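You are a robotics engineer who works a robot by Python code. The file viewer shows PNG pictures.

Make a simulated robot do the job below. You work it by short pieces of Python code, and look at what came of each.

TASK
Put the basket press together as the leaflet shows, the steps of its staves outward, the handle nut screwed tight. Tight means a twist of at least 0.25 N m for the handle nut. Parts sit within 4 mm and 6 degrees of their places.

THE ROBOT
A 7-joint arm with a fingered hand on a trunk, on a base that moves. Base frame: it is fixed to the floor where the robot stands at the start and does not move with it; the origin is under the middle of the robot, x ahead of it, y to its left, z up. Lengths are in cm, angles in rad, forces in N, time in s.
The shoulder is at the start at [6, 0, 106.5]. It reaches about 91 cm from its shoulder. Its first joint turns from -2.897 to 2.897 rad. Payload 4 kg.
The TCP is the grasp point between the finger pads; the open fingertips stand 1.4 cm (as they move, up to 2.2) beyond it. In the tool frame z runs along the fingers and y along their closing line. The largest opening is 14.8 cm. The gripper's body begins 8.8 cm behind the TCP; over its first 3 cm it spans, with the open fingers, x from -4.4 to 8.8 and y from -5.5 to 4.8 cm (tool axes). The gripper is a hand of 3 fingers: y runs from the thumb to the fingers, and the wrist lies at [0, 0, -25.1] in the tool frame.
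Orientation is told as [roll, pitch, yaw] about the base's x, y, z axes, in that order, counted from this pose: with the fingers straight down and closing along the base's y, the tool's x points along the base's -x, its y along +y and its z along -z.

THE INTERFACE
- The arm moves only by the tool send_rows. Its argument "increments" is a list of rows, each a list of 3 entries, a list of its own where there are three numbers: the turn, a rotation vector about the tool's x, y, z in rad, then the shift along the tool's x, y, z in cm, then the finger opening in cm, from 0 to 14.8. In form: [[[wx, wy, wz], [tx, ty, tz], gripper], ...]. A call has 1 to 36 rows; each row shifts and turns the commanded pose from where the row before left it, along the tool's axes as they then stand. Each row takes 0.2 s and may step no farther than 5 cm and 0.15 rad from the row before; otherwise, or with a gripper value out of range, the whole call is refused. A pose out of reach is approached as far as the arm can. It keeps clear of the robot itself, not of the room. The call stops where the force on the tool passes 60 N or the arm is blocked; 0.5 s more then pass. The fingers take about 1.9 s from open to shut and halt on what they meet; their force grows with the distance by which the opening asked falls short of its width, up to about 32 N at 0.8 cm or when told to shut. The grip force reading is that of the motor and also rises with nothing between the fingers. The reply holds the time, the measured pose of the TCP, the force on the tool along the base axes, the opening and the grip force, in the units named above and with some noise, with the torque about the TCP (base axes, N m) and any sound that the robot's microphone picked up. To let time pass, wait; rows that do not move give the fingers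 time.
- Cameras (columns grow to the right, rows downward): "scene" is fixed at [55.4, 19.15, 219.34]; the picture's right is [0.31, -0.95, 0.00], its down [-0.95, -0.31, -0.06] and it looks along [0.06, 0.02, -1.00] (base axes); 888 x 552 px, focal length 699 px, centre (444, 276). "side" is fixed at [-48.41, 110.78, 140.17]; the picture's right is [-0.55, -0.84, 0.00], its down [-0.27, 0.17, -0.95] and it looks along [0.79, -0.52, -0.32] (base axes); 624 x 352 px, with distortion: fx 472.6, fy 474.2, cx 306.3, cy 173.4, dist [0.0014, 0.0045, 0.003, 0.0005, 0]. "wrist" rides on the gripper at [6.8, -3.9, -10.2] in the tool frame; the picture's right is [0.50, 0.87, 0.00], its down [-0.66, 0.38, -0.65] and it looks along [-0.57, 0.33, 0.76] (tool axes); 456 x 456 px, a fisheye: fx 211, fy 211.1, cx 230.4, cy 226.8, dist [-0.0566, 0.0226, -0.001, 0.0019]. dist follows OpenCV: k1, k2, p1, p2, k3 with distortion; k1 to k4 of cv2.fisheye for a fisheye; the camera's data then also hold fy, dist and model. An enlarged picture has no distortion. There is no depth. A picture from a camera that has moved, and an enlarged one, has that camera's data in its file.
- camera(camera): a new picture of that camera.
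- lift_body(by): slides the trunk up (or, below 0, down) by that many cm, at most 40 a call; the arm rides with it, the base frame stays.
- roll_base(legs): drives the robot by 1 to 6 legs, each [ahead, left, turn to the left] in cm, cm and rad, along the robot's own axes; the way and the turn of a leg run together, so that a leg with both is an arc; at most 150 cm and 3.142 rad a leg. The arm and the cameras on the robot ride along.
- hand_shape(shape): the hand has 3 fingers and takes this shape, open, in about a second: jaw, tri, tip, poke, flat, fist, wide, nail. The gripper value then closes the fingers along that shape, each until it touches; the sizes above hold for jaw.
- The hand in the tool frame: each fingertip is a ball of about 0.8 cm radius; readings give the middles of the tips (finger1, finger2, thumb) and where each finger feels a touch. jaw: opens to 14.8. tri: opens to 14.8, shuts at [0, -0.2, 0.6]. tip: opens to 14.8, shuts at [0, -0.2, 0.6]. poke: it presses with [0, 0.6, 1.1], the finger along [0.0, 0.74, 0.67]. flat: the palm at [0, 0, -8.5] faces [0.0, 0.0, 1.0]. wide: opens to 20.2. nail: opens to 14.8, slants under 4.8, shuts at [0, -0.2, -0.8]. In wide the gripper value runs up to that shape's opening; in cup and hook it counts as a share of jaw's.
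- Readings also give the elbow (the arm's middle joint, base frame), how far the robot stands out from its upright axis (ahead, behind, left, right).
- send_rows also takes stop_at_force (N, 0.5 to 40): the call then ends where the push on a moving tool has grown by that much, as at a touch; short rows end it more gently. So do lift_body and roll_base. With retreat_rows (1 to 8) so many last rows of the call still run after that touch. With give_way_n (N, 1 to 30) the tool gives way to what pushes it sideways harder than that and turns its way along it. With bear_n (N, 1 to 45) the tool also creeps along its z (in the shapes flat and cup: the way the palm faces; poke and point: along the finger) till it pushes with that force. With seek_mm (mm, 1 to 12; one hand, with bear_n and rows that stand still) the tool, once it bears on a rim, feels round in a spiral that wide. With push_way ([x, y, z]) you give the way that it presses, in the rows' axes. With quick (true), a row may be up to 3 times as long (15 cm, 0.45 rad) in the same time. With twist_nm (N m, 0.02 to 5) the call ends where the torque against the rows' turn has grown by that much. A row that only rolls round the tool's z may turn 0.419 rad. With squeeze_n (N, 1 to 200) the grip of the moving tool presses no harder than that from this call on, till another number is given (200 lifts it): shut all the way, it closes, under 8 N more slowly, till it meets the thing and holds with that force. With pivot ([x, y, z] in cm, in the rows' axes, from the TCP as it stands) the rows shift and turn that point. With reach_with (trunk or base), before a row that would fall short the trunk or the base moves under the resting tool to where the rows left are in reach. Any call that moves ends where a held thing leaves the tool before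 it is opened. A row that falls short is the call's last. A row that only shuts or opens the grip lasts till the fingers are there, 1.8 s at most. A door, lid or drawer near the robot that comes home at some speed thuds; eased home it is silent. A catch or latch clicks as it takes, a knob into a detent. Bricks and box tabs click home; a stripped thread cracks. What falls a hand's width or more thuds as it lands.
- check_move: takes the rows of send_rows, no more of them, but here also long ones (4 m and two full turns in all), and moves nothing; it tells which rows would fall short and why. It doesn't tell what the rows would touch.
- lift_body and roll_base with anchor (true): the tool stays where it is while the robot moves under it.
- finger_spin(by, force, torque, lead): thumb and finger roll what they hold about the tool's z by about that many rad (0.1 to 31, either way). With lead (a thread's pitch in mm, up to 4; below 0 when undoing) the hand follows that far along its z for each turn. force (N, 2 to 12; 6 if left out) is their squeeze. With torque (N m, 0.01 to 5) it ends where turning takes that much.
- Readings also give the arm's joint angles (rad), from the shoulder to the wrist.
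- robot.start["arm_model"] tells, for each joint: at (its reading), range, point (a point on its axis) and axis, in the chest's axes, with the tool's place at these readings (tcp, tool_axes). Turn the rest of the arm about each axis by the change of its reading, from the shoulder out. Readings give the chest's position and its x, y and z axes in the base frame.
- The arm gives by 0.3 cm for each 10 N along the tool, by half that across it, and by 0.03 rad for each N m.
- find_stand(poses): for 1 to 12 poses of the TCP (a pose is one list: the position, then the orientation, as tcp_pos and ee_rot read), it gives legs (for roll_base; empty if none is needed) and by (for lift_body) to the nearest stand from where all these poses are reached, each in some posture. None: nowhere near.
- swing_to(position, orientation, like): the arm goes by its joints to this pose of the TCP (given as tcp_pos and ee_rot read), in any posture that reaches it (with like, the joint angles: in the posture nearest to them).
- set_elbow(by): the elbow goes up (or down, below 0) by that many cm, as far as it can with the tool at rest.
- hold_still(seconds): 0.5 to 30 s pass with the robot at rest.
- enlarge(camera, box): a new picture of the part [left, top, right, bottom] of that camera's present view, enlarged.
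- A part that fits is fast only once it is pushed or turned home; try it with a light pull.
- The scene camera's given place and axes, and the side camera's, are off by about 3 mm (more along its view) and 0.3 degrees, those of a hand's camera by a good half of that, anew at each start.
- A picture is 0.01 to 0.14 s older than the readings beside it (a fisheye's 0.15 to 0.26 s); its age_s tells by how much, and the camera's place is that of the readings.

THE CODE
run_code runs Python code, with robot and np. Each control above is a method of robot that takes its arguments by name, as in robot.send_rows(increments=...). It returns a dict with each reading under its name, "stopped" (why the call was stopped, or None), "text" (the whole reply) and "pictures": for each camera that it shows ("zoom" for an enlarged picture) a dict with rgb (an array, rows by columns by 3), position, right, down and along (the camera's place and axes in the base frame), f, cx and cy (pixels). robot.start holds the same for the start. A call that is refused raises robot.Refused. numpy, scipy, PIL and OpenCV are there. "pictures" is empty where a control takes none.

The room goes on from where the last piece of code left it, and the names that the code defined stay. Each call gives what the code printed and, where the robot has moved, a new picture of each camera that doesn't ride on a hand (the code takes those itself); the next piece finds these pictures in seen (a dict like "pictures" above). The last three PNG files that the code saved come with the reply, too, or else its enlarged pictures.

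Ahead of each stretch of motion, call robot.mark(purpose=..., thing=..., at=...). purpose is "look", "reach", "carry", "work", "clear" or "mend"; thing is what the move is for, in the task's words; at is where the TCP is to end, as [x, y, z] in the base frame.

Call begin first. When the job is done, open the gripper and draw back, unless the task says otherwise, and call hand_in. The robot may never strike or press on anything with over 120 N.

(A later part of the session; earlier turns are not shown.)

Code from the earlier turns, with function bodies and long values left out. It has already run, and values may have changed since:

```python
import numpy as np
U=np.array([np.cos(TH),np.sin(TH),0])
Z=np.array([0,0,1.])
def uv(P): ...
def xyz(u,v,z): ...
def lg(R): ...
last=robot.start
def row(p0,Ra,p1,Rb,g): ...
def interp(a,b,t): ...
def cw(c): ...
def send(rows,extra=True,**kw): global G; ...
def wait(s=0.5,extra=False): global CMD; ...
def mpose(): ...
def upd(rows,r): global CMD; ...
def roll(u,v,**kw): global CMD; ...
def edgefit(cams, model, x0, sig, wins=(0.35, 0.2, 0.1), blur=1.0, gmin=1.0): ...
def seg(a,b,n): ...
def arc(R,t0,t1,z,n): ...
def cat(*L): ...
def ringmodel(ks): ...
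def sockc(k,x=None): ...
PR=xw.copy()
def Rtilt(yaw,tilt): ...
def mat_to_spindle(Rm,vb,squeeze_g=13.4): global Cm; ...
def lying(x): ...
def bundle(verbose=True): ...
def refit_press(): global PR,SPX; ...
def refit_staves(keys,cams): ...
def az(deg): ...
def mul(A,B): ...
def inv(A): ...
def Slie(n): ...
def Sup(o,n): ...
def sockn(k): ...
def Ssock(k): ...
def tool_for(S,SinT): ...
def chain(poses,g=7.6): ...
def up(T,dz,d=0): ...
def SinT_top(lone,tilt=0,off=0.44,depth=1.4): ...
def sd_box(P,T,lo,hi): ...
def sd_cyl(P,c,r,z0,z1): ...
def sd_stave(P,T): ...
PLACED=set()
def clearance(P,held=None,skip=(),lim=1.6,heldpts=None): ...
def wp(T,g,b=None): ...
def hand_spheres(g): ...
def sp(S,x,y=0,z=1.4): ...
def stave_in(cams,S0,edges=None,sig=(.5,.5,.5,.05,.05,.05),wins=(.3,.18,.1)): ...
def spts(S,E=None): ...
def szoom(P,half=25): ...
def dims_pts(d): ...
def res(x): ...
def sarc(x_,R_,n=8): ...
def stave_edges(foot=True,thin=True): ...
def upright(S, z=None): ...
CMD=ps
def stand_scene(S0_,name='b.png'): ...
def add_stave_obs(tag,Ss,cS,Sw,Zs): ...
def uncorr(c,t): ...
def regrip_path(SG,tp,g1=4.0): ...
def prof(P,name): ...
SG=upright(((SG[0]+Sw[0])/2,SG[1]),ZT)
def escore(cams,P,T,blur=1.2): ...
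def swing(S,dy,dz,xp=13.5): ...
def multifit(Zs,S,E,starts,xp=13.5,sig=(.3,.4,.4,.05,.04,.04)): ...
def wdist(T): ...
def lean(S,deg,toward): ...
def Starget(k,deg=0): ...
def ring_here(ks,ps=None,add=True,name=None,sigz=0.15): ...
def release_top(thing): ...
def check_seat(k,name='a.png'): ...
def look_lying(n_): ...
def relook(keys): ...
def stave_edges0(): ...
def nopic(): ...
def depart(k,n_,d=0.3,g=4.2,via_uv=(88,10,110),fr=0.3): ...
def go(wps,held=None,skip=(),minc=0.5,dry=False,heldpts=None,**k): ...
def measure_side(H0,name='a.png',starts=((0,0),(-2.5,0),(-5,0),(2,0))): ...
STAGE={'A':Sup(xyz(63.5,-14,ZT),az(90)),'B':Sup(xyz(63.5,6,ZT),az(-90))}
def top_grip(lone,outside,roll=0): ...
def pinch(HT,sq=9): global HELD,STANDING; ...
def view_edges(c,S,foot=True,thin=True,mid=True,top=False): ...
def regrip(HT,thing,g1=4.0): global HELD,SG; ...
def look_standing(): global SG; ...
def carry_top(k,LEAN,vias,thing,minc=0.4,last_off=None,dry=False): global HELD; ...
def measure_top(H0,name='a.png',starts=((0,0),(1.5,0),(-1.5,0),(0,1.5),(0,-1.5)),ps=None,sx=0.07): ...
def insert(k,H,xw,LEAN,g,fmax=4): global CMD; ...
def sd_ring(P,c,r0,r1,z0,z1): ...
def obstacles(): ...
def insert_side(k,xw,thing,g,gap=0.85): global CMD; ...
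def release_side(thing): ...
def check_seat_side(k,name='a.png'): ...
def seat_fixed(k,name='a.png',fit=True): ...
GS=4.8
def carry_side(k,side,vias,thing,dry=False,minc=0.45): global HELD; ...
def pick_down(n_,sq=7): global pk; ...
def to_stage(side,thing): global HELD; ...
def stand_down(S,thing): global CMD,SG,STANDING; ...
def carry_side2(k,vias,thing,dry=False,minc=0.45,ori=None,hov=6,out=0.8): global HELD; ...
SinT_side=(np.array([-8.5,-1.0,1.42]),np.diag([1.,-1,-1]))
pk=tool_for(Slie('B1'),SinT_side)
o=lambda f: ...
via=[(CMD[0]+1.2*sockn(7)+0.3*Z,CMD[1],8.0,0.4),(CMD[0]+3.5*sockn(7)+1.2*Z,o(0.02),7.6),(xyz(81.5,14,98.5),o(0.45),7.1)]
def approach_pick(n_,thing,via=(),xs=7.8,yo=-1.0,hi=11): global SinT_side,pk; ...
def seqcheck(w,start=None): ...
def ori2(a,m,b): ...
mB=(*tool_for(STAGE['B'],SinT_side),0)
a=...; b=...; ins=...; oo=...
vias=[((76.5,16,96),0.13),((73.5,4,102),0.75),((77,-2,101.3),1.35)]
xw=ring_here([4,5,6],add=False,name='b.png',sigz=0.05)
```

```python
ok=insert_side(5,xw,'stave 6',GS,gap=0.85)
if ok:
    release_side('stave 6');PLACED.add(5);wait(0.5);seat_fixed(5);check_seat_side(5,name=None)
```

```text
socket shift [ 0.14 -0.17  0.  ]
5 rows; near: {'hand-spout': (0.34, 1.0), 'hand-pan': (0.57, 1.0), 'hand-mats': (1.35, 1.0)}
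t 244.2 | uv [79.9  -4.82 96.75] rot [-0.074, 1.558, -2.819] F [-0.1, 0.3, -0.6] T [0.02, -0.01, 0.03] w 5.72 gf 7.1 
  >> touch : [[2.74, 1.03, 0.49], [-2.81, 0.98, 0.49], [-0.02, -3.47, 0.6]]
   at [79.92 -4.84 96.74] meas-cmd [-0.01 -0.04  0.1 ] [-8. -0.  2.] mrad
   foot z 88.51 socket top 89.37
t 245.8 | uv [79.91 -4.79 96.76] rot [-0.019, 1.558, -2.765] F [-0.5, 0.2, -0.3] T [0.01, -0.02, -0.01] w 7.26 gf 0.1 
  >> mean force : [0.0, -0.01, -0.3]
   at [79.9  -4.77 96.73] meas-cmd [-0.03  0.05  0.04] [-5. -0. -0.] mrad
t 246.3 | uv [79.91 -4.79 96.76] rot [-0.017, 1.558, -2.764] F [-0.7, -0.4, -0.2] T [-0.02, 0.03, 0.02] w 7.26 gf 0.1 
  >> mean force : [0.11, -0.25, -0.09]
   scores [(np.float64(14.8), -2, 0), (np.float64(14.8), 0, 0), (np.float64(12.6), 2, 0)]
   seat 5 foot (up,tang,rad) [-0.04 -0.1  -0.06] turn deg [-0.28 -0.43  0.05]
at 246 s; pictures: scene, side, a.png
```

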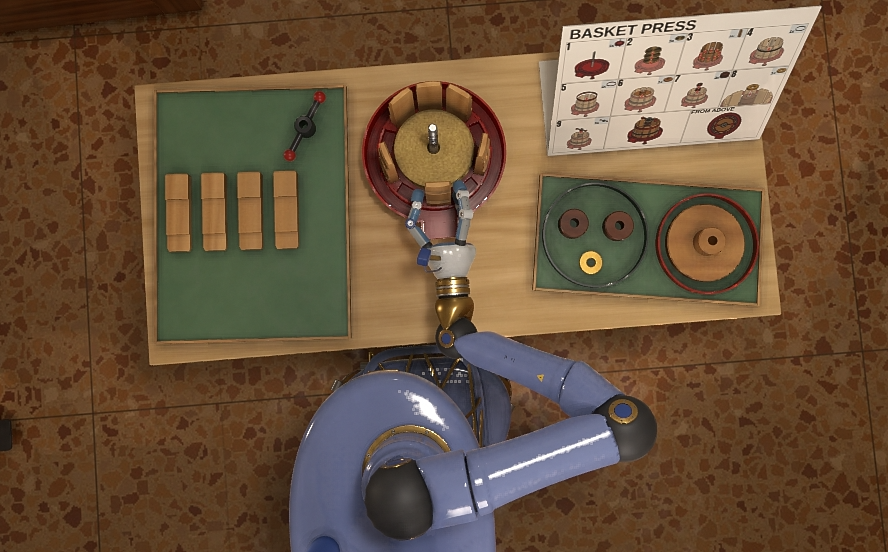

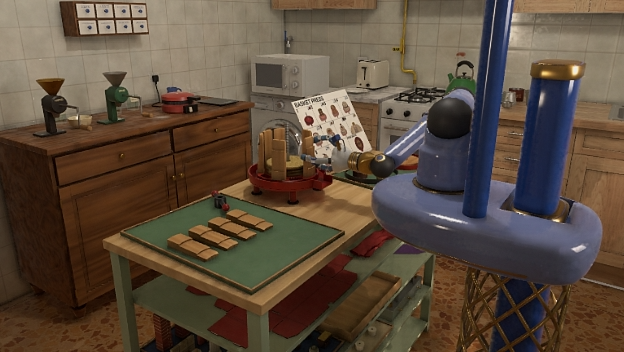

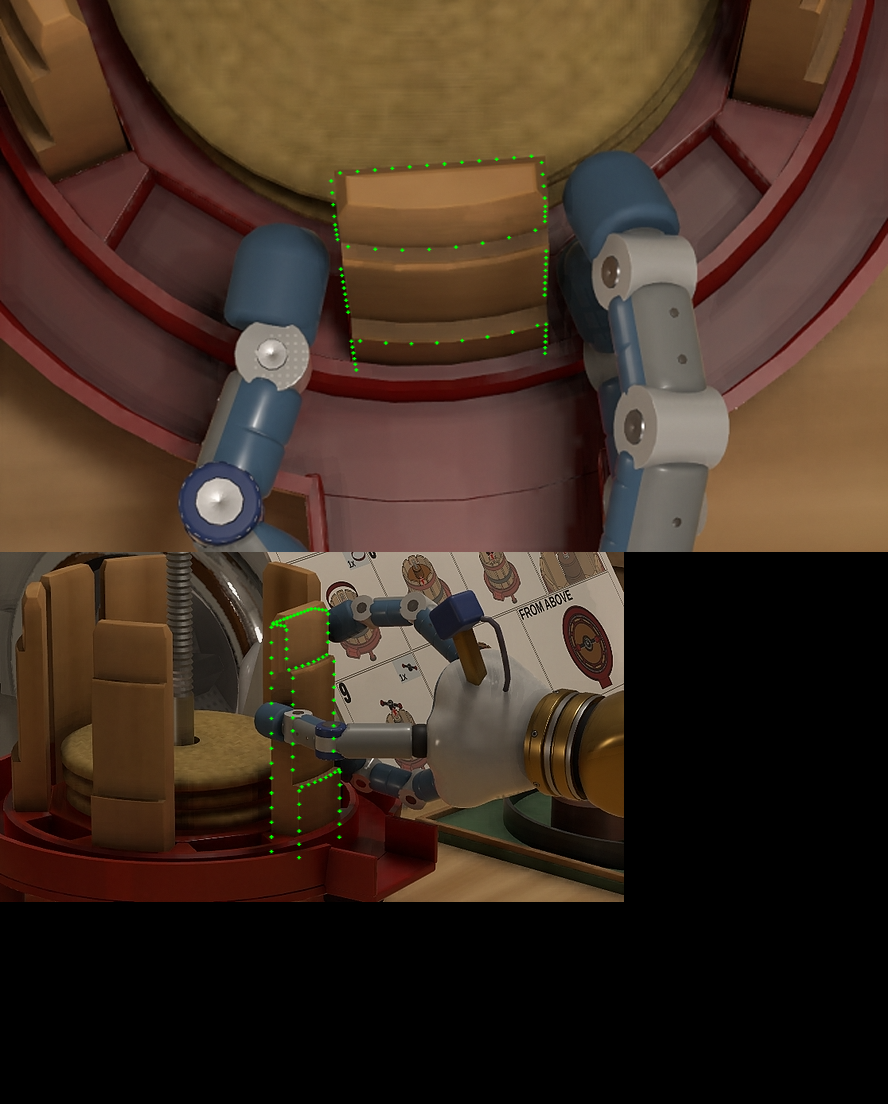

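```python
relook(['B2','B3','B4','B5'])
SinT_side=(np.array([-7.8,-1.05,1.42]),np.diag([1.,-1,-1]));pk=tool_for(Slie('B2'),SinT_side)
a=(*CMD,0);b=(*pk,0);oo=ori2(a,interp(mB,a,0.55),b)
via=[(CMD[0]+1.0*sockn(5)+0.3*Z,CMD[1],7.9,0.4),(CMD[0]+2.6*sockn(5)+1.0*Z,oo(0.08),7.7),(xyz(74,-1.5,100),oo(0.75),7.1),(xyz(73.5,7,101),oo(1.3),7.1),(xyz(78,22,98),oo(1.85),7.1)]
P=go(via+[wp(up(pk,9),7.1),wp(up(pk,3.2),7.1)],speed=0.95,extra=False,minc=0.25,dry=True)
print([wdist(p) for p in P[:8]])
```

```text
B2 moved [-0.02 -0.   -0.  ] 0.34 0.005 44 used
B3 moved [-0.  0. -0.] -0.0 0.006 44 used
B4 moved [ 0.01 -0.   -0.  ] 0.0 0.004 44 used
B5 moved [-0.02  0.   -0.  ] 0.02 0.01 44 used
29 rows; near: {'hand-base': (1.53, 0.01), 'hand-spout': (0.35, 0.01), 'hand-stave5': (0.33, 0.01), 'hand-pan': (0.34, 0.01), 'hand-B2': (1.44, 1.0)}
ok 29 rows
[30.33, 29.54, 28.49, 28.91, 29.71, 30.76, 31.85, 32.89]
at 246 s; pictures: scene, side, 763_zoom.png, 764_zoom.png, 765_zoom.png
```

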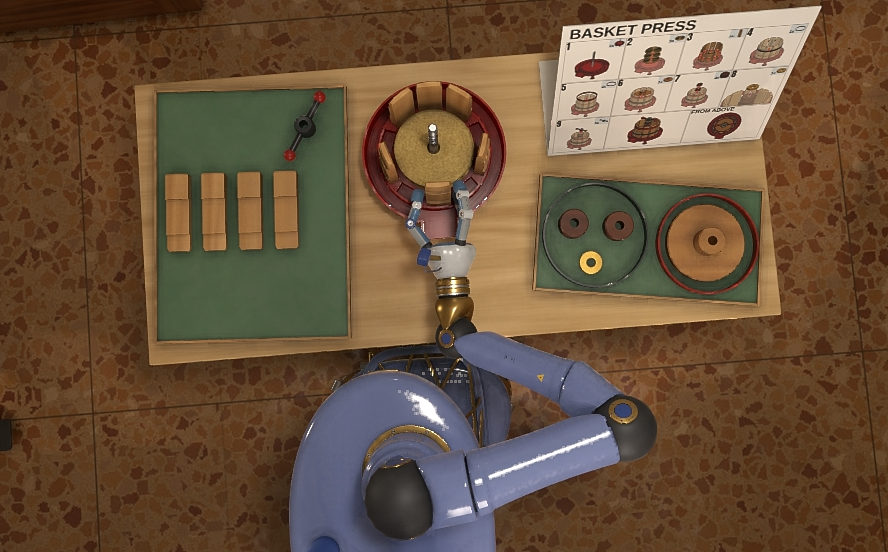

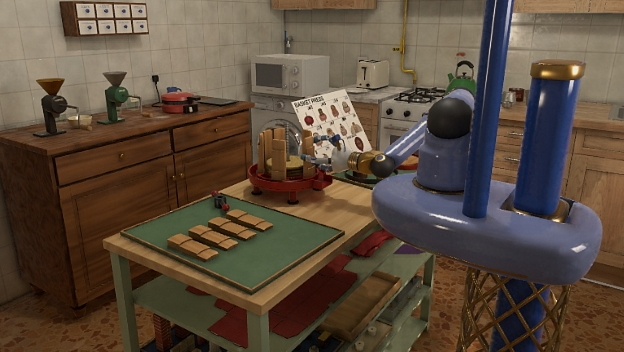

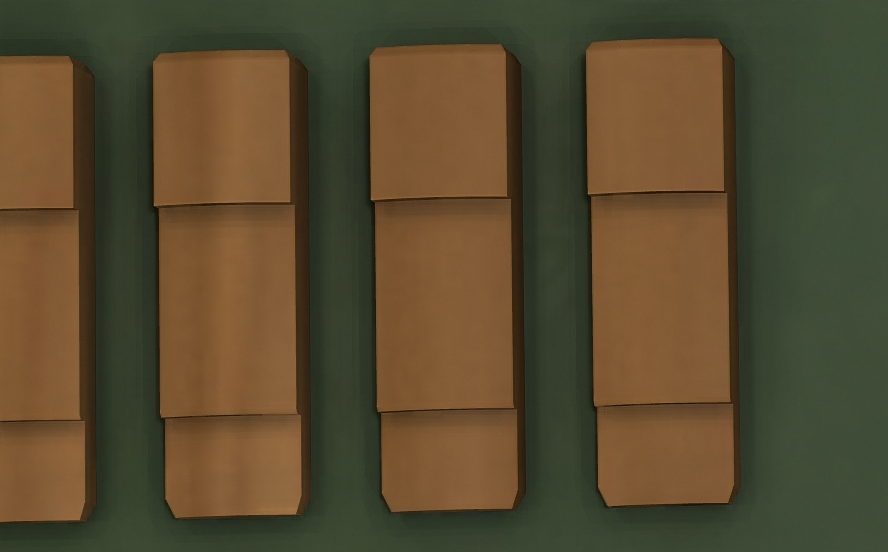

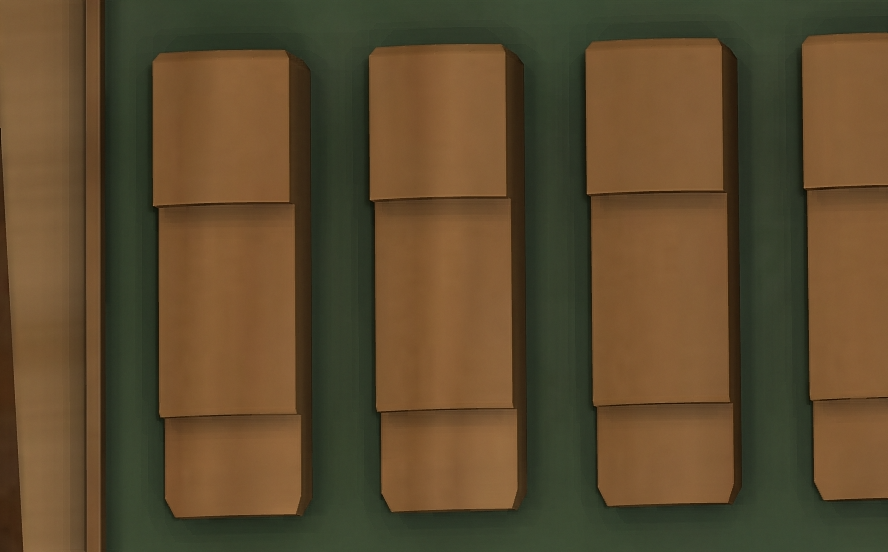

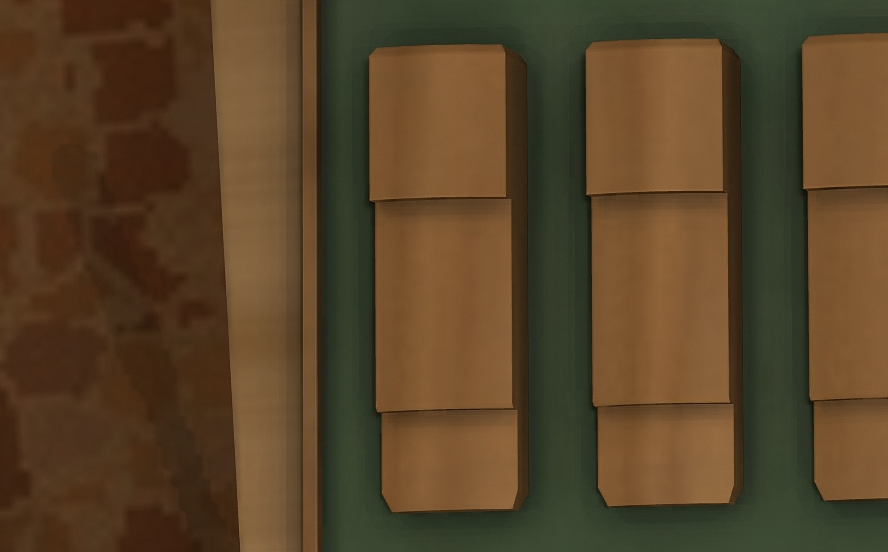

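```python
approach_pick('B2','stave 7',via=via,xs=7.8,yo=-1.05,hi=9)
if not last['stopped']:
    HELD=pick_down('B2');print(HELD[0],np.degrees(lg(SinT_side[1].T@HELD[1])))
    st=tool_for(STAGE['B'],HELD);a=(*CMD,0);b=(*st,0);m1=interp(a,b,0.12);m2=interp(a,b,0.9)
    go([wp(up(CMD,4),GS),(np.r_[m1[0][:2],94.0],m1[1],GS),(np.r_[m2[0][:2],96],m2[1],GS),wp(up(st,1.8),GS)],held=HELD,skip=('trayL',),speed=0.9,ease=3,extra=False,dry=True)
    print(uv(STAGE['B'][0]),uv(STAGE['A'][0]))
```

```text
29 rows; near: {'hand-base': (1.53, 0.01), 'hand-spout': (0.35, 0.01), 'hand-stave5': (0.33, 0.01), 'hand-pan': (0.34, 0.01), 'hand-B2': (1.44, 1.0)}
t 252.5 | uv [81.21 27.09 87.46] rot [0.004, 0.003, 0.345] F [-1.0, -0.3, 0.0] T [-0.03, -0.02, -0.01] w 7.16 gf 0.1 
   at [81.18 27.06 87.52] meas-cmd [-0.24 -0.15  0.03] [3. 2. 3.] mrad
t 253.0 | uv [81.22 27.08 87.49] rot [0.004, 0.002, 0.345] F [0.6, 0.9, -0.6] T [0.01, -0.02, -0.02] w 7.16 gf 0.0 
  >> mean force : [-0.14, 0.3, -0.28]
   stave fit: shift [-0.05  0.11 -0.  ] turn deg [-0.    0.   -0.07] res 0.008 49
t 255.2 | uv [81.45 27.17 84.39] rot [0.005, 0.002, 0.345] F [0.2, 0.3, -0.1] T [0.0, 0.01, -0.01] w 7.19 gf 0.1 | STOP: stopped in row 5: the force on the tool changed by as much as was asked; the commanded pose now lies on the row's line, as far along as the tool got
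t 256.4 | uv [81.47 27.17 84.41] rot [0.005, 0.002, 0.345] F [-0.1, 0.1, 0.6] T [0.02, -0.03, -0.02] w 5.58 gf 6.6 
  tips [[2.61, 1.8, 0.46], [-2.74, 1.77, 0.49], [-0.02, -3.75, 0.57]] q [-0.25, 0.988, 0.274, 1.468, -0.34, 0.733, -0.866] chest [ 26.78   4.87 115.48] head -0.2
  >> mean force : [0.41, 0.03, 0.07]
  >> touch : [[2.69, 1.26, 0.43], [-2.71, 1.25, 0.44], [0.02, -3.21, 0.58]]
   at [81.49 27.15 84.44] meas-cmd [0.02 0.   0.02] [-0. -0. -0.] mrad
[-7.76 -1.1   1.56] [ 0.26  0.04 -0.24]
21 rows; near: {'hand-table': (1.33, 0.01), 'held-table': (1.13, 0.01), 'hand-B3': (0.64, 0.01), 'held-nut': (0.83, 0.05), 'hand-stave5': (0.67, 0.61)}
ok 21 rows
[63.5  6.  82. ] [ 63.5 -14.   82. ]
at 256 s; pictures: scene, side, 774_zoom.png, 775_zoom.png
```

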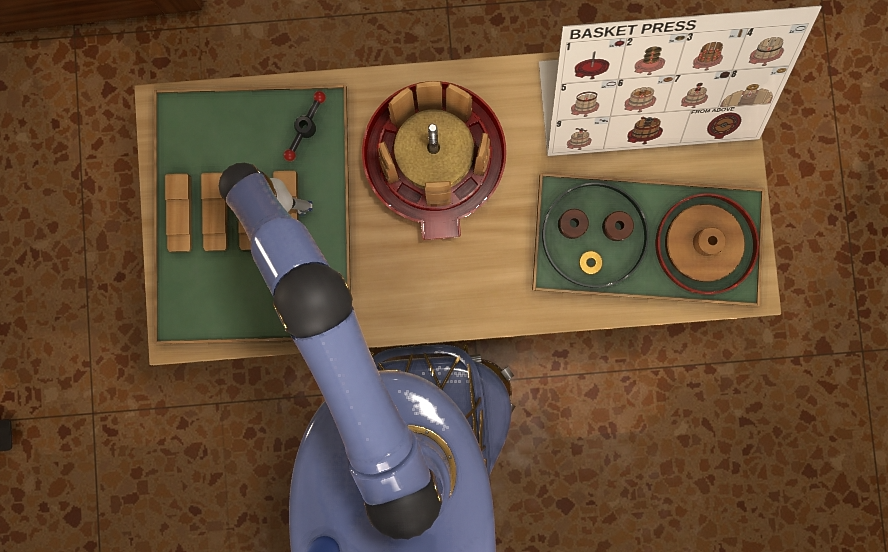

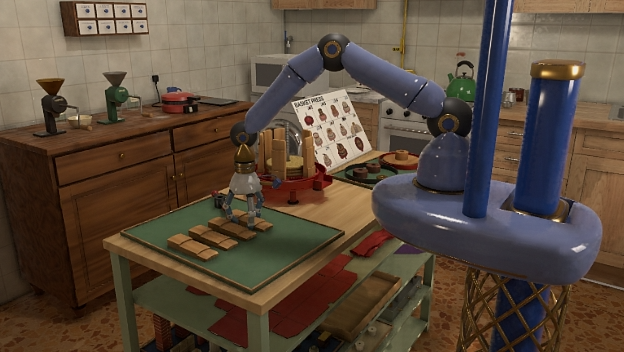

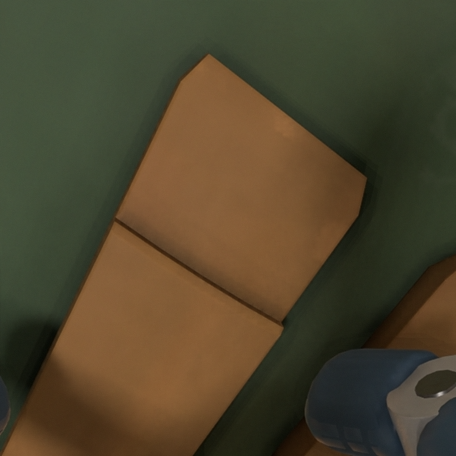

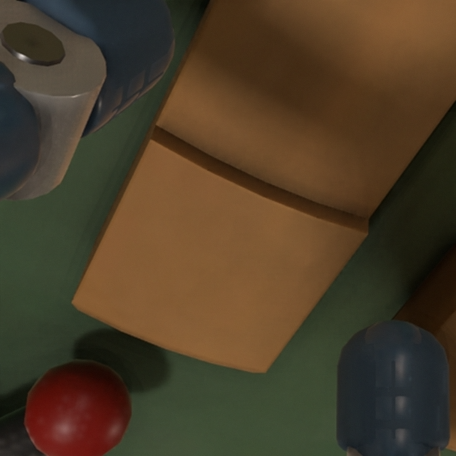

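```python
def to_stage2(side,thing,vias,dry=False):
    global HELD
    st=tool_for(STAGE[side],HELD);robot.mark(purpose='carry',thing=thing,at=st[0].tolist())
    a=(*CMD,0);b=(*st,0)
    go([wp(up(CMD,4,-0.5*U),GS)]+[(xyz(*q),interp(a,b,f)[1],GS) for q,f in vias]+[wp(up(st,1.8),GS)],held=HELD,skip=('trayL',),speed=0.9,ease=3,extra=False,dry=dry)
    if dry: return
    if last['stopped']: raise RuntimeError('stopped')
    wait(0.5);S,HELD=measure_side(HELD);return S
vias=[((74,23,94),0.12),((65,9,96),0.88)]
to_stage2('B','stave 7',vias,dry=True)
S=to_stage2('B','stave 7',vias)
```

```text
21 rows; near: {'hand-table': (1.33, 0.01), 'held-table': (1.13, 0.01), 'hand-B3': (0.65, 0.01), 'held-nut': (0.85, 0.01)}
ok 21 rows
21 rows; near: {'hand-table': (1.33, 0.01), 'held-table': (1.13, 0.01), 'hand-B3': (0.65, 0.01), 'held-nut': (0.85, 0.01)}
t 260.9 | uv [64.48  4.55 91.58] rot [1.523, 1.565, 0.332] F [-0.1, 0.4, -1.5] T [-0.06, 0.0, -0.01] w 5.6 gf 6.9 
  >> touch : [[2.7, 1.11, 0.57], [-2.67, 0.98, 0.45], [-0.01, -3.38, 0.61]]
   at [64.46  4.52 91.53] meas-cmd [-0.1   0.09 -0.03] [-1. -1. -7.] mrad
t 261.4 | uv [64.48  4.56 91.6 ] rot [1.25, 1.563, 0.06] F [0.3, -0.2, -0.6] T [-0.02, -0.01, -0.05] w 5.6 gf 6.6 
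  >> mean force : [-0.02, 0.1, -0.88]
  >> touch : [[2.64, 1.12, 0.52], [-2.62, 0.95, 0.49], [0.03, -3.36, 0.62]]
   scores [(np.float64(14.7), 0, 0), (np.float64(14.7), -2.5, 0), (np.float64(14.7), 2, 0), (np.float64(10.2), -5, 0)]
   in hand [-7.76 -1.15  1.64] [ 0.17 -0.73 -0.38] foot [63.38  6.16 83.78] axis [0.0, -0.01, 1.0] n az -90.5
at 261 s; pictures: scene, side, a.png
```

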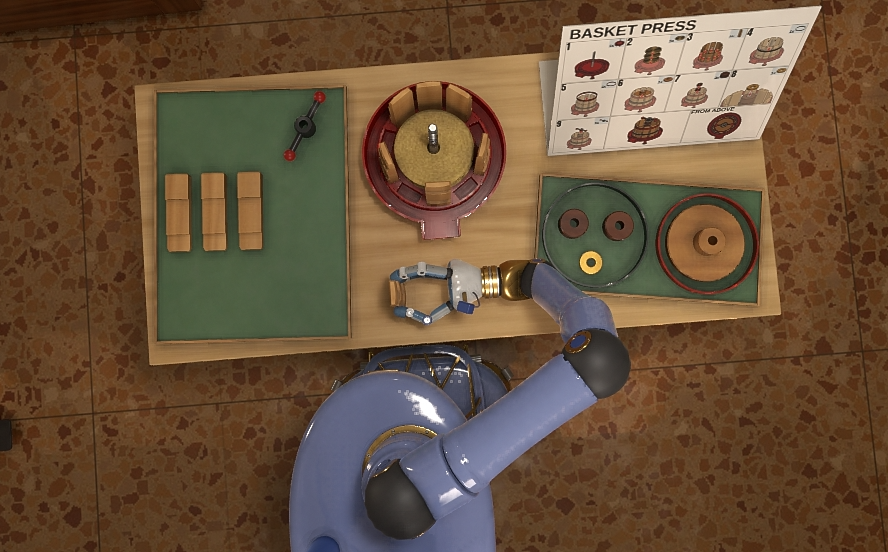

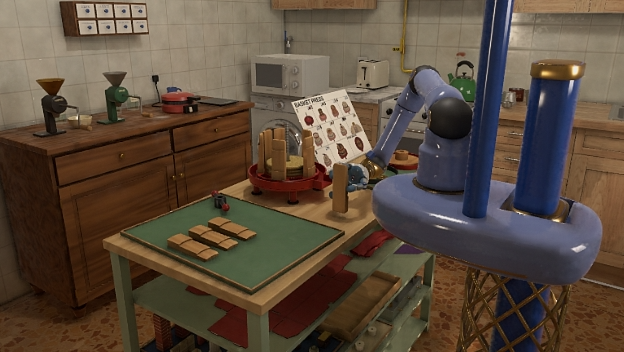

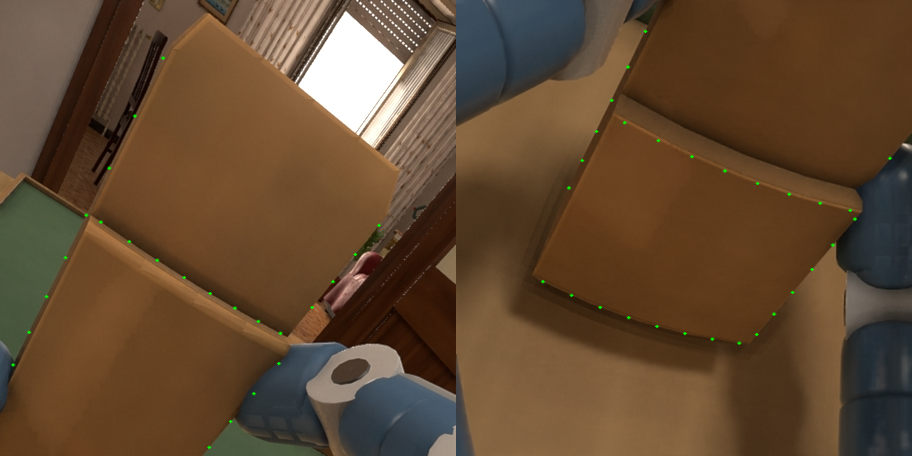

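```python
stand_down(S,'stave 7')
S2,_=stand_scene(SG)
print(uv(SG[0]),uv(S2[0]))
HT=SinT_top(-90,5,0.6,1.5)
for k in (2,4):
    ins=tool_for(Ssock(k),HT);print(k,uv(ins[0]),wdist(ins),clearance([(*up(ins,3),0),(*ins,0),(*ins,3.8),(*up(ins,4),3.8)],skip=('table','base')))
```

```text
t 263.1 | uv [64.45  4.65 89.83] rot [0.464, 1.558, -0.724] F [-0.1, -0.1, -0.2] T [0.01, -0.03, -0.03] w 5.65 gf 7.2 | STOP: stopped in row 5: the force on the tool changed by as much as was asked; the commanded pose now lies on the row's line, as far along as the tool got
  >> touch : [[2.87, 1.04, 0.45], [-2.67, 1.07, 0.48], [0.04, -3.4, 0.6]]
   foot z 82.02
t 265.6 | uv [64.45  4.65 89.85] rot [0.477, 1.559, -0.713] F [-0.4, 0.2, -0.2] T [-0.04, 0.0, -0.01] w 8.29 gf 0.1 
  >> mean force : [-0.08, -0.06, -0.17]
   at [64.43  4.65 89.82] meas-cmd [ 0.   -0.    0.02] [ 0.  0. -1.] mrad
   scores [(np.float64(14.7), -2, 0), (np.float64(14.7), 0, 0), (np.float64(14.5), 2, 0)]
   in hand [-7.73 -1.21  1.62] [-0.25 -0.83 -0.26] foot [63.28  6.2  82.06] axis [-0.001, -0.004, 1.0] n az -90.9
   stave fit: shift [0.   0.07 0.03] turn deg [ 3.87 -0.   -0.  ] res 0.019 66
   scene: foot [63.14  6.17 81.95] n az -87.0
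[63.28  6.2  81.95] [63.14  6.17 81.95]
2 [ 91.98 -11.09 101.07] 61.05 {('hand', 'stave1'): (0.13, 0.67), ('hand', 'stave3'): (0.13, 0.67)}
4 [ 82.95  -8.26 101.07] 54.29 {('hand', 'stave3'): (0.13, 0.67), ('hand', 'stave5'): (0.13, 0.67)}
at 266 s; pictures: scene, side, b.png
```

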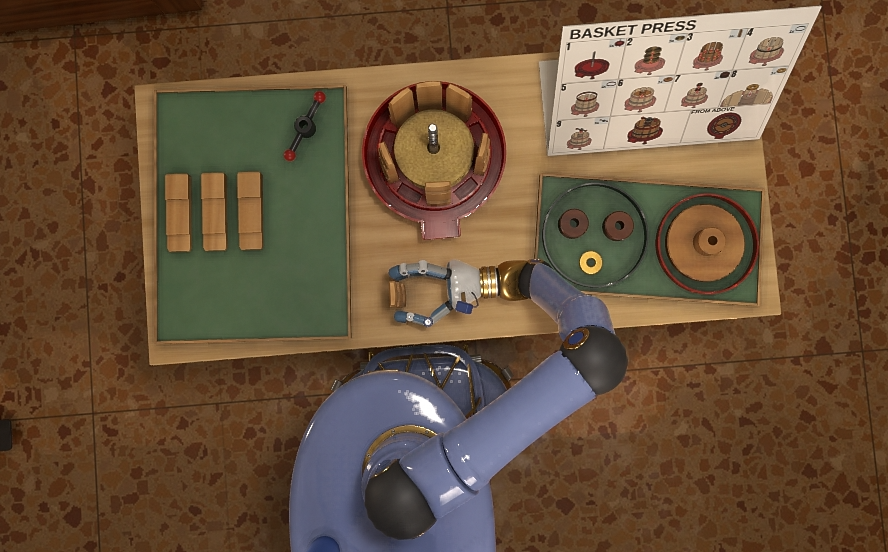

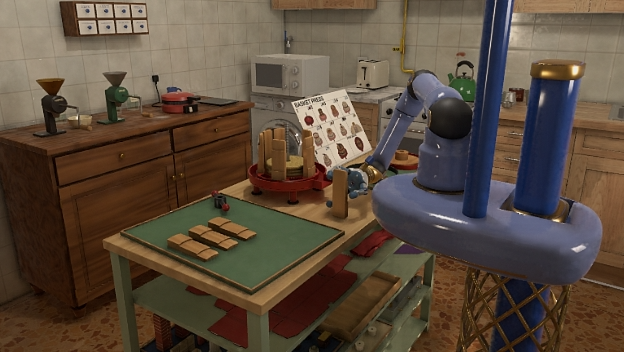

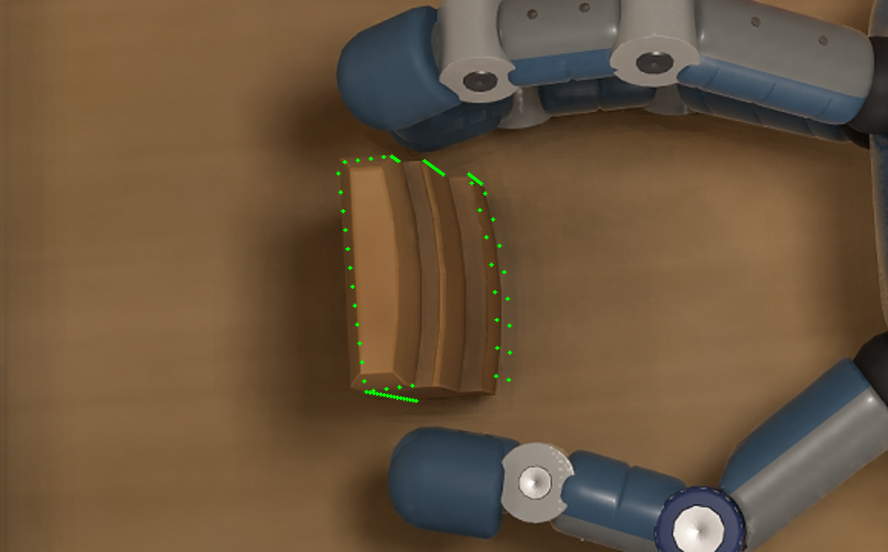

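```python
for g_ in (2.6,3.0,3.4):
    for HT_ in (SinT_top(-90,5,0.6,1.5),SinT_top(90,-2.7,-0.6,1.5),SinT_top(30,5,0.6,1.5)):
        ins=tool_for(Ssock(2),HT_);P_=[(*ins,g_),(*up(ins,4),g_)]
        PLACED.add(2);c_=clearance(P_,skip=('table','base'));PLACED.discard(2);print(g_,{k[1]:v[0] for k,v in c_.items()})
regrip(HT,'stave 7')
```

```text
2.6 {'stave1': 0.29, 'stave2': 0.06, 'stave3': 0.29}
2.6 {'spindle': 1.54, 'stave1': 1.23, 'stave2': 0.08, 'stave3': 1.23}
2.6 {'stave1': 0.29, 'stave2': 0.06, 'stave3': 0.29}
3.0 {'stave1': 0.27, 'stave2': 0.26, 'stave3': 0.27}
3.0 {'spindle': 1.49, 'stave1': 1.24, 'stave2': 0.18, 'stave3': 1.24}
3.0 {'stave1': 0.27, 'stave2': 0.26, 'stave3': 0.27}
3.4 {'stave1': 0.25, 'stave2': 0.4, 'stave3': 0.25}
3.4 {'spindle': 1.44, 'stave1': 1.26, 'stave2': 0.29, 'stave3': 1.26}
3.4 {'stave1': 0.25, 'stave2': 0.4, 'stave3': 0.25}
   gap 1.2
19 rows; near: {'hand-table': (1.08, 0.01), 'hand-standing': (0.62, 0.01)}
t 269.7 | uv [63.3   6.14 99.17] rot [-0.087, 0.002, 0.375] F [-0.4, 0.9, -0.2] T [0.0, -0.01, -0.01] w 4.04 gf 0.1 
   at [63.29  6.18 99.14] meas-cmd [ 0.01 -0.04  0.09] [ 0.  2. -2.] mrad
t 270.2 | uv [63.29  6.15 99.18] rot [-0.085, 0.002, 0.375] F [0.0, -0.7, -0.4] T [0.0, -0.01, 0.02] w 4.06 gf 0.1 
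  >> mean force : [-0.09, -0.02, 0.17]
   stave fit: shift [ 0.33  0.12 -0.06] turn deg [-0.4  0.   0. ] res 0.005 164
at 270 s; pictures: scene, side, a.png
```

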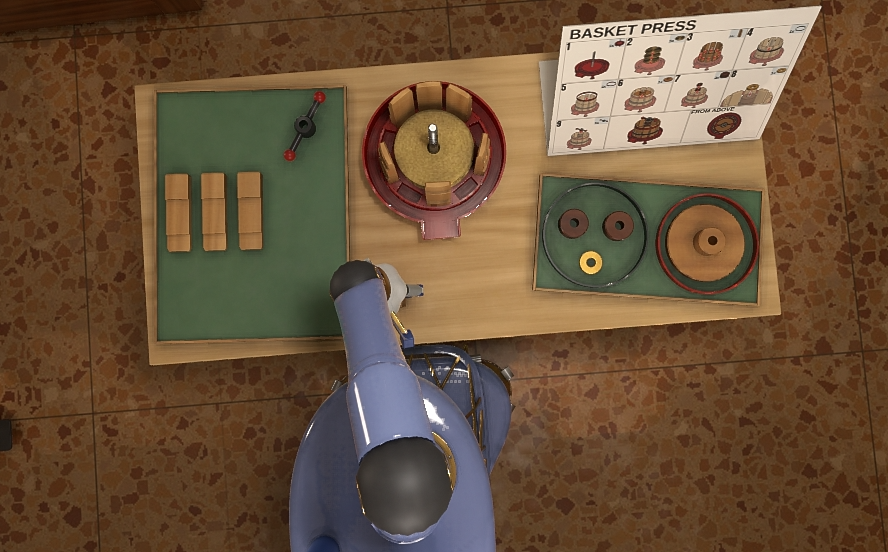

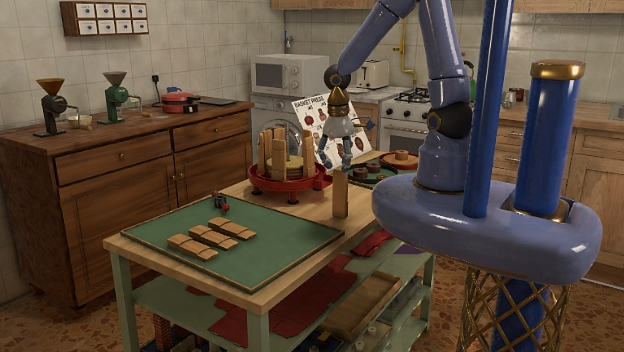

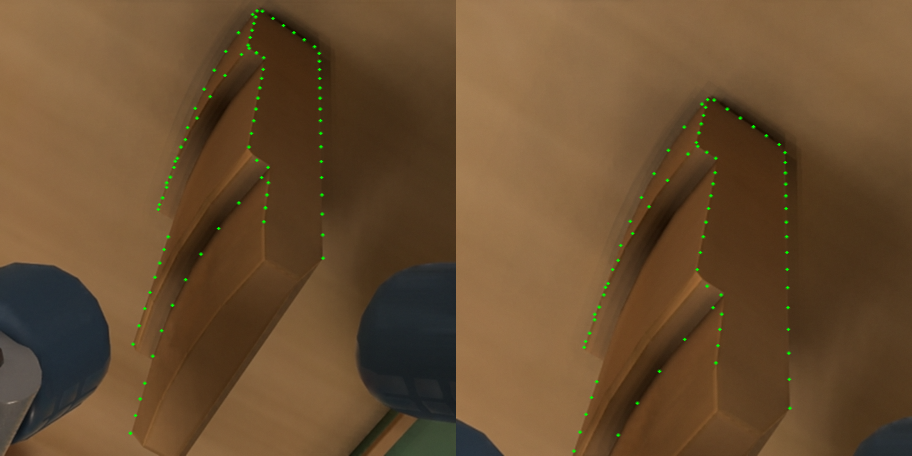

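```python
S=pinch(HT,12)
carry_top(2,0,[((73,-13,107),0.3),((87,-20,107),0.85)],'stave 7',last_off=4.2*Z+3.5*sockn(2),dry=True)
```

```text
t 271.8 | uv [63.22  6.23 95.62] rot [-0.085, 0.002, 0.373] F [0.8, -1.2, 1.0] T [0.01, 0.02, 0.0] w 3.43 gf 0.0 
   at [63.36  6.32 95.57] meas-cmd [0.13 0.07 0.12] [2. 2. 4.] mrad
t 273.3 | uv [63.22  6.23 95.58] rot [-0.085, 0.002, 0.373] F [-0.6, 0.0, 0.1] T [0.03, -0.02, 0.02] w 1.65 gf 12.3 
  tips [[0.69, 0.59, 0.31], [-0.65, 0.6, 0.38], [0.05, -1.79, 0.64]] q [0.435, 0.311, 0.606, 2.381, -0.49, 0.576, -0.984] chest [ 26.78   4.87 115.47] head -0.2
  >> mean force : [-0.08, 0.02, 0.27]
  >> touch : [[0.56, 0.1, 0.33], [-0.51, 0.16, 0.34], [-0.02, -1.29, 0.51]]
   at [63.36  6.32 95.54] meas-cmd [0.07 0.04 0.02] [1. 1. 2.] mrad
t 273.8 | uv [63.22  6.23 95.58] rot [-0.085, 0.002, 0.373] F [-0.4, 1.3, -0.3] T [0.01, 0.04, 0.01] w 1.58 gf 11.9 
  >> mean force : [0.12, -0.01, -0.15]
  >> touch : [[0.52, 0.24, 0.6], [-0.53, 0.24, 0.49], [0.04, -1.3, 0.53]]
   scores [(np.float64(12.7), 3, -1), (np.float64(12.7), 3, 1), (np.float64(12.7), 1.5, -1), (np.float64(12.7), 1.5, 1)]
   foot [63.47  6.21 82.03] axis [-0.017, 0.014, 1.0] n az -92.2 | in tool: grip [ 0.13 -0.52  0.04] axis [0.02, -0.071, -0.997]
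   wrist dist [61.79, 62.31, 63.23]
18 rows; near: {'held-pan': (1.27, 0.9), 'hand-stave1': (1.15, 1.0), 'held-stave1': (0.8, 1.0), 'held-stave3': (0.8, 1.0), 'held-mats': (0.67, 1.0), 'hand-stave3': (1.32, 1.0)}
ok 18 rows
at 274 s; pictures: scene, side, a.png
```

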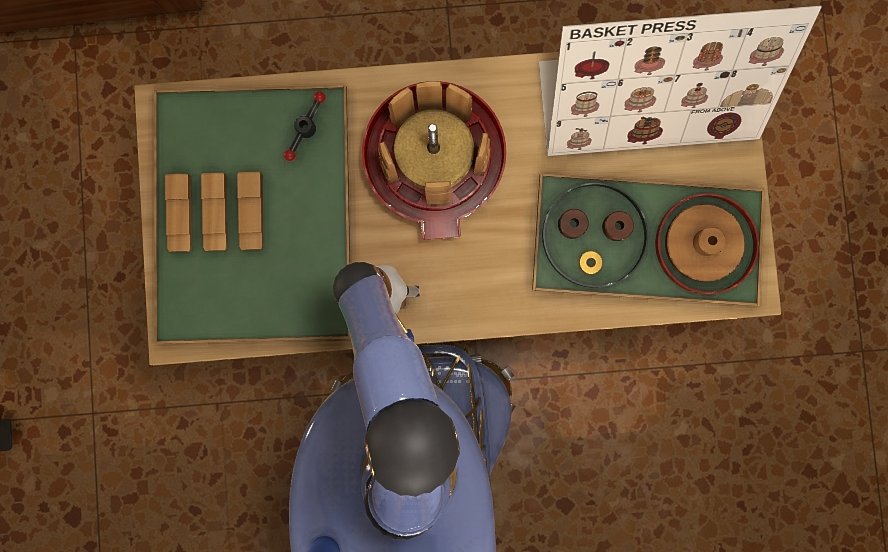

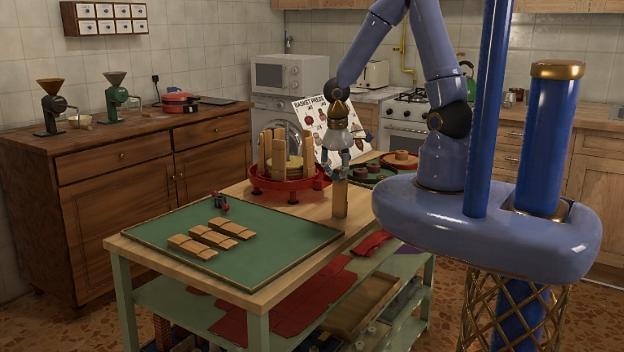

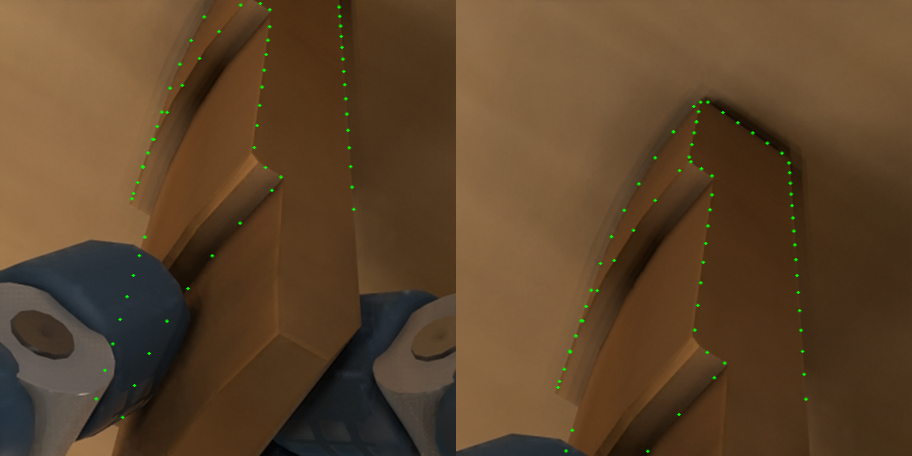

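```python
def carry_top2(k,vias,thing,off=(3.8,2.6),minc=0.5,dry=False):
    global HELD
    ins=tool_for(Ssock(k),HELD)
    robot.mark(purpose='carry',thing=thing,at=ins[0].tolist())
    a=(*CMD,0);b=(*ins,0)
    wps=[(CMD[0]+7*Z,interp(a,b,0.04)[1],0)]+[(xyz(*q),interp(a,b,f)[1],0) for q,f in vias]+[wp(up(ins,off[0],off[1]*sockn(k)),0)]
    go(wps,held=HELD,skip=('table',),speed=0.8,ease=3,minc=minc,extra=False,dry=dry)
    if dry: return
    if last['stopped']: raise RuntimeError('stopped')
    wait(0.5);S,HELD,_=measure_top(HELD,starts=[(a_,b_) for a_ in (-3,-1.5,0,1.5,3) for b_ in (-1,1)]);return S
S=carry_top2(2,[((73,-13,107),0.3),((87,-20,107),0.85)],'stave 7')
xw=ring_here([2],add=False,name='b.png',sigz=0.05)
```

```text
17 rows; near: {'held-pan': (1.37, 1.0)}
t 277.7 | uv [ 92.82 -13.54 105.03] rot [-0.076, 0.014, 0.729] F [0.8, -0.8, -0.9] T [0.03, 0.01, -0.02] w 1.5 gf 12.2 
  >> touch : [[0.67, -0.04, 0.56], [-0.58, -0.04, 0.53], [-0.02, -1.45, 0.54]]
   at [ 92.89 -13.62 105.05] meas-cmd [-0.06 -0.02  0.19] [-2. -7. -8.] mrad
t 278.2 | uv [ 92.85 -13.54 105.06] rot [-0.077, 0.013, 0.729] F [0.6, 0.3, -1.6] T [0.01, -0.01, 0.01] w 1.5 gf 12.0 
  >> mean force : [-0.19, -0.12, -0.81]
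  >> touch : [[0.57, -0.04, 0.44], [-0.57, 0.03, 0.52], [-0.02, -1.39, 0.56]]
   scores [(np.float64(13.3), 3, 1), (np.float64(13.3), 3, -1), (np.float64(13.3), 1.5, -1), (np.float64(13.3), 1.5, 1)]
   foot [ 92.99 -13.97  91.59] axis [-0.013, 0.02, 1.0] n az -72.1 | in tool: grip [ 0.14 -0.65  0.03] axis [0.018, -0.053, -0.998]
   ring [89.54 -3.34 89.37] 21.67 0.017 25 vs [89.41 -3.46 89.37]
at 278 s; pictures: scene, side, a.png, b.png
```

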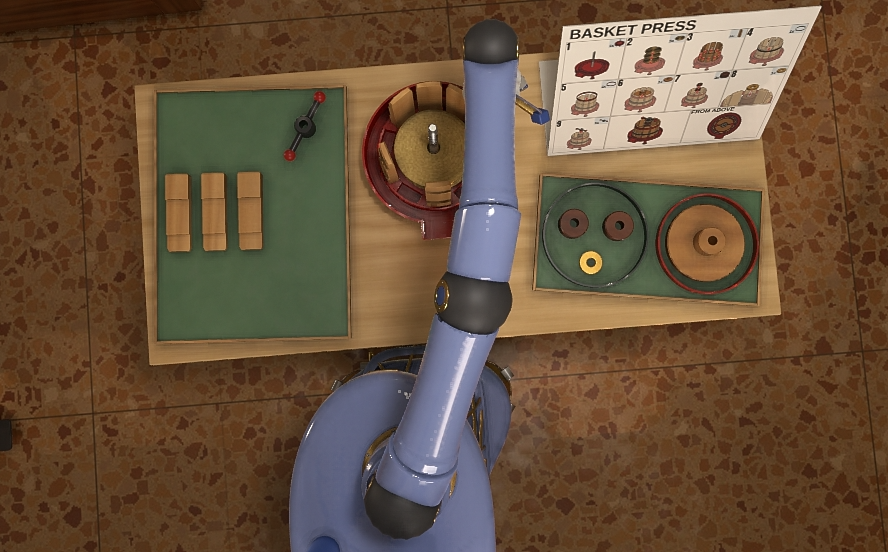

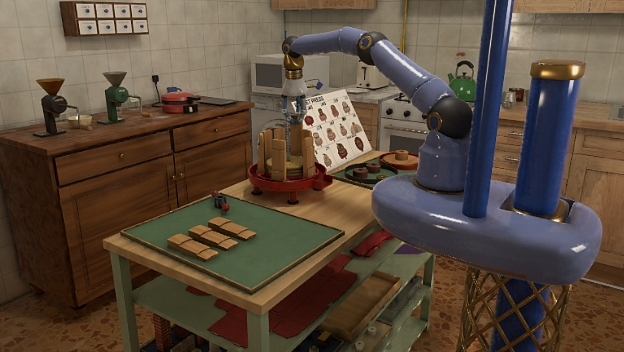

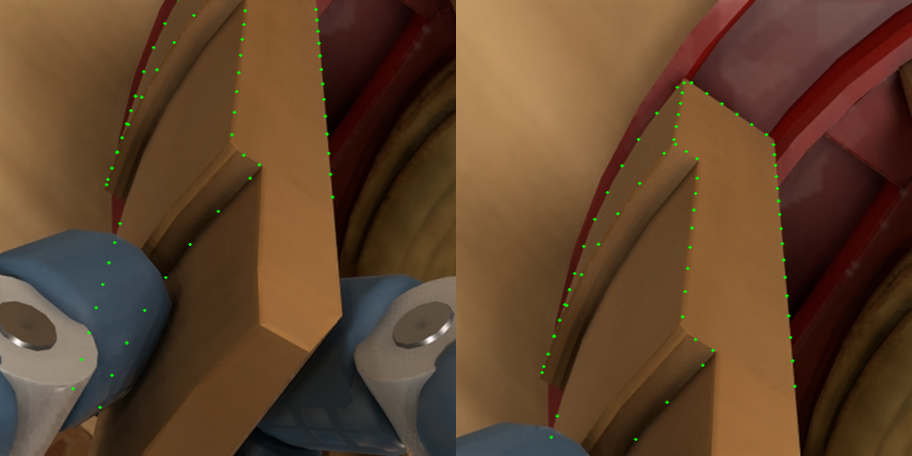

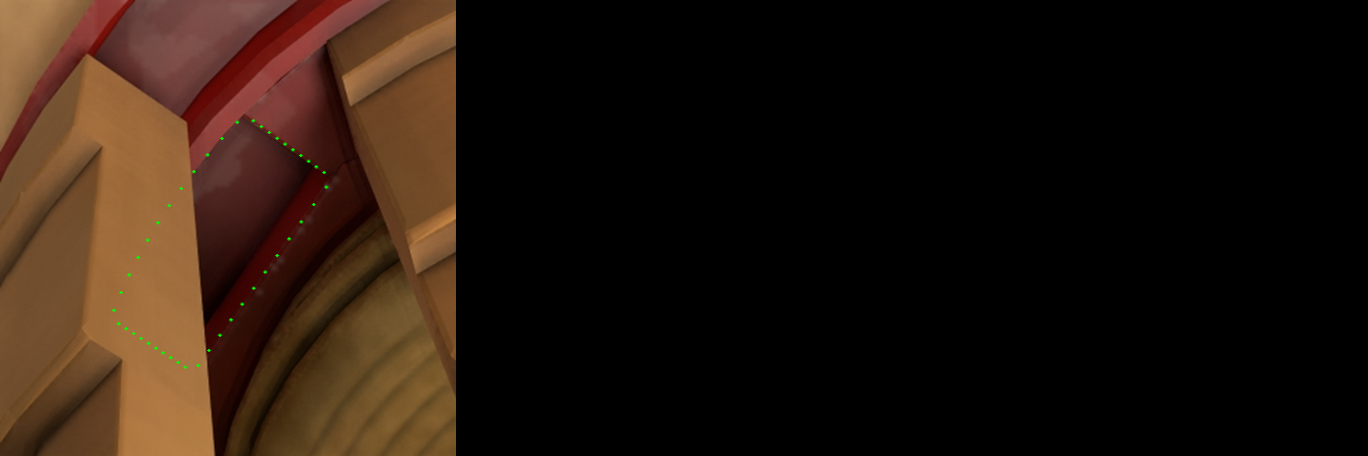

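```python
def insert2(k,H,xw,fmax=4,w=1.0):
    global CMD
    d=(sockc(k,xw)-sockc(k))*w;d[2]=0;print('   socket shift',uv(d))
    St=Ssock(k);St=(St[0]+d,St[1]);ins=tool_for(St,H);CMD=mpose()
    go([wp(up(ins,3.2,0.15*sockn(k)),0,0.3),wp(up(ins,2.3),0),wp(up(ins,1.4),0),wp(up(ins,-0.6),0)],held=None,skip=('table','base'),minc=0.15,speed=0.22,kw=dict(stop_at_force=fmax),extra=False)
    foot=mul(mpose(),H);fz=sp(foot,0,0,1.1)[2];print('   foot z',fz.round(2),'socket floor',(PR[2]-1.8).round(2))
    return fz<PR[2]-1.8+0.35
def release_top(thing,g=3.2):
    robot.mark(purpose='clear',thing=thing,at=(CMD[0]+4*Z).tolist())
    send([[[0,0,0],[0,0,0],g_] for g_ in (2.2,g,g)],extra=False)
ok=insert2(2,HELD,xw)
if ok:
    release_top('stave 7');PLACED.add(2);wait(0.5);check_seat(2)
```

```text
socket shift [-0.08  0.05  0.  ]
9 rows; near: {'hand-stave1': (0.35, 1.0), 'hand-stave3': (0.31, 1.0)}
t 281.7 | uv [ 92.02 -10.96 101.01] rot [-0.055, 0.022, 0.749] F [0.1, 0.4, -0.5] T [0.01, 0.02, -0.01] w 1.56 gf 11.9 | STOP: stopped in row 9: the force on the tool changed by as much as was asked; the commanded pose now lies on the row's line, as far along as the tool got
  >> touch : [[0.6, -0.03, 0.63], [-0.57, -0.04, 0.54], [-0.03, -1.46, 0.57]]
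   foot z 87.55 socket floor 87.57
t 283.0 | uv [ 92.03 -10.96 101.02] rot [-0.055, 0.022, 0.749] F [0.1, 0.5, 0.3] T [-0.01, 0.04, 0.03] w 3.23 gf 0.0 
  >> mean force : [0.09, 0.0, -0.02]
   at [ 92.06 -11.03 101.06] meas-cmd [ 0.01 -0.    0.01] [-0. -0.  0.] mrad
t 283.5 | uv [ 92.02 -10.96 101.02] rot [-0.055, 0.022, 0.749] F [-0.9, 0.8, 1.0] T [-0.02, 0.0, 0.02] w 3.12 gf 0.0 
  >> mean force : [-0.15, -0.36, 0.31]
   scores [(np.float64(12.6), 0, 0), (np.float64(12.5), 2, 0), (np.float64(11.8), 0, 2), (np.float64(11.5), 0, -2)]
   seat 2 foot (up,tang,rad) [0.17 0.15 0.02] turn deg [0.5  0.09 0.04]
at 284 s; pictures: scene, side, a.png
```

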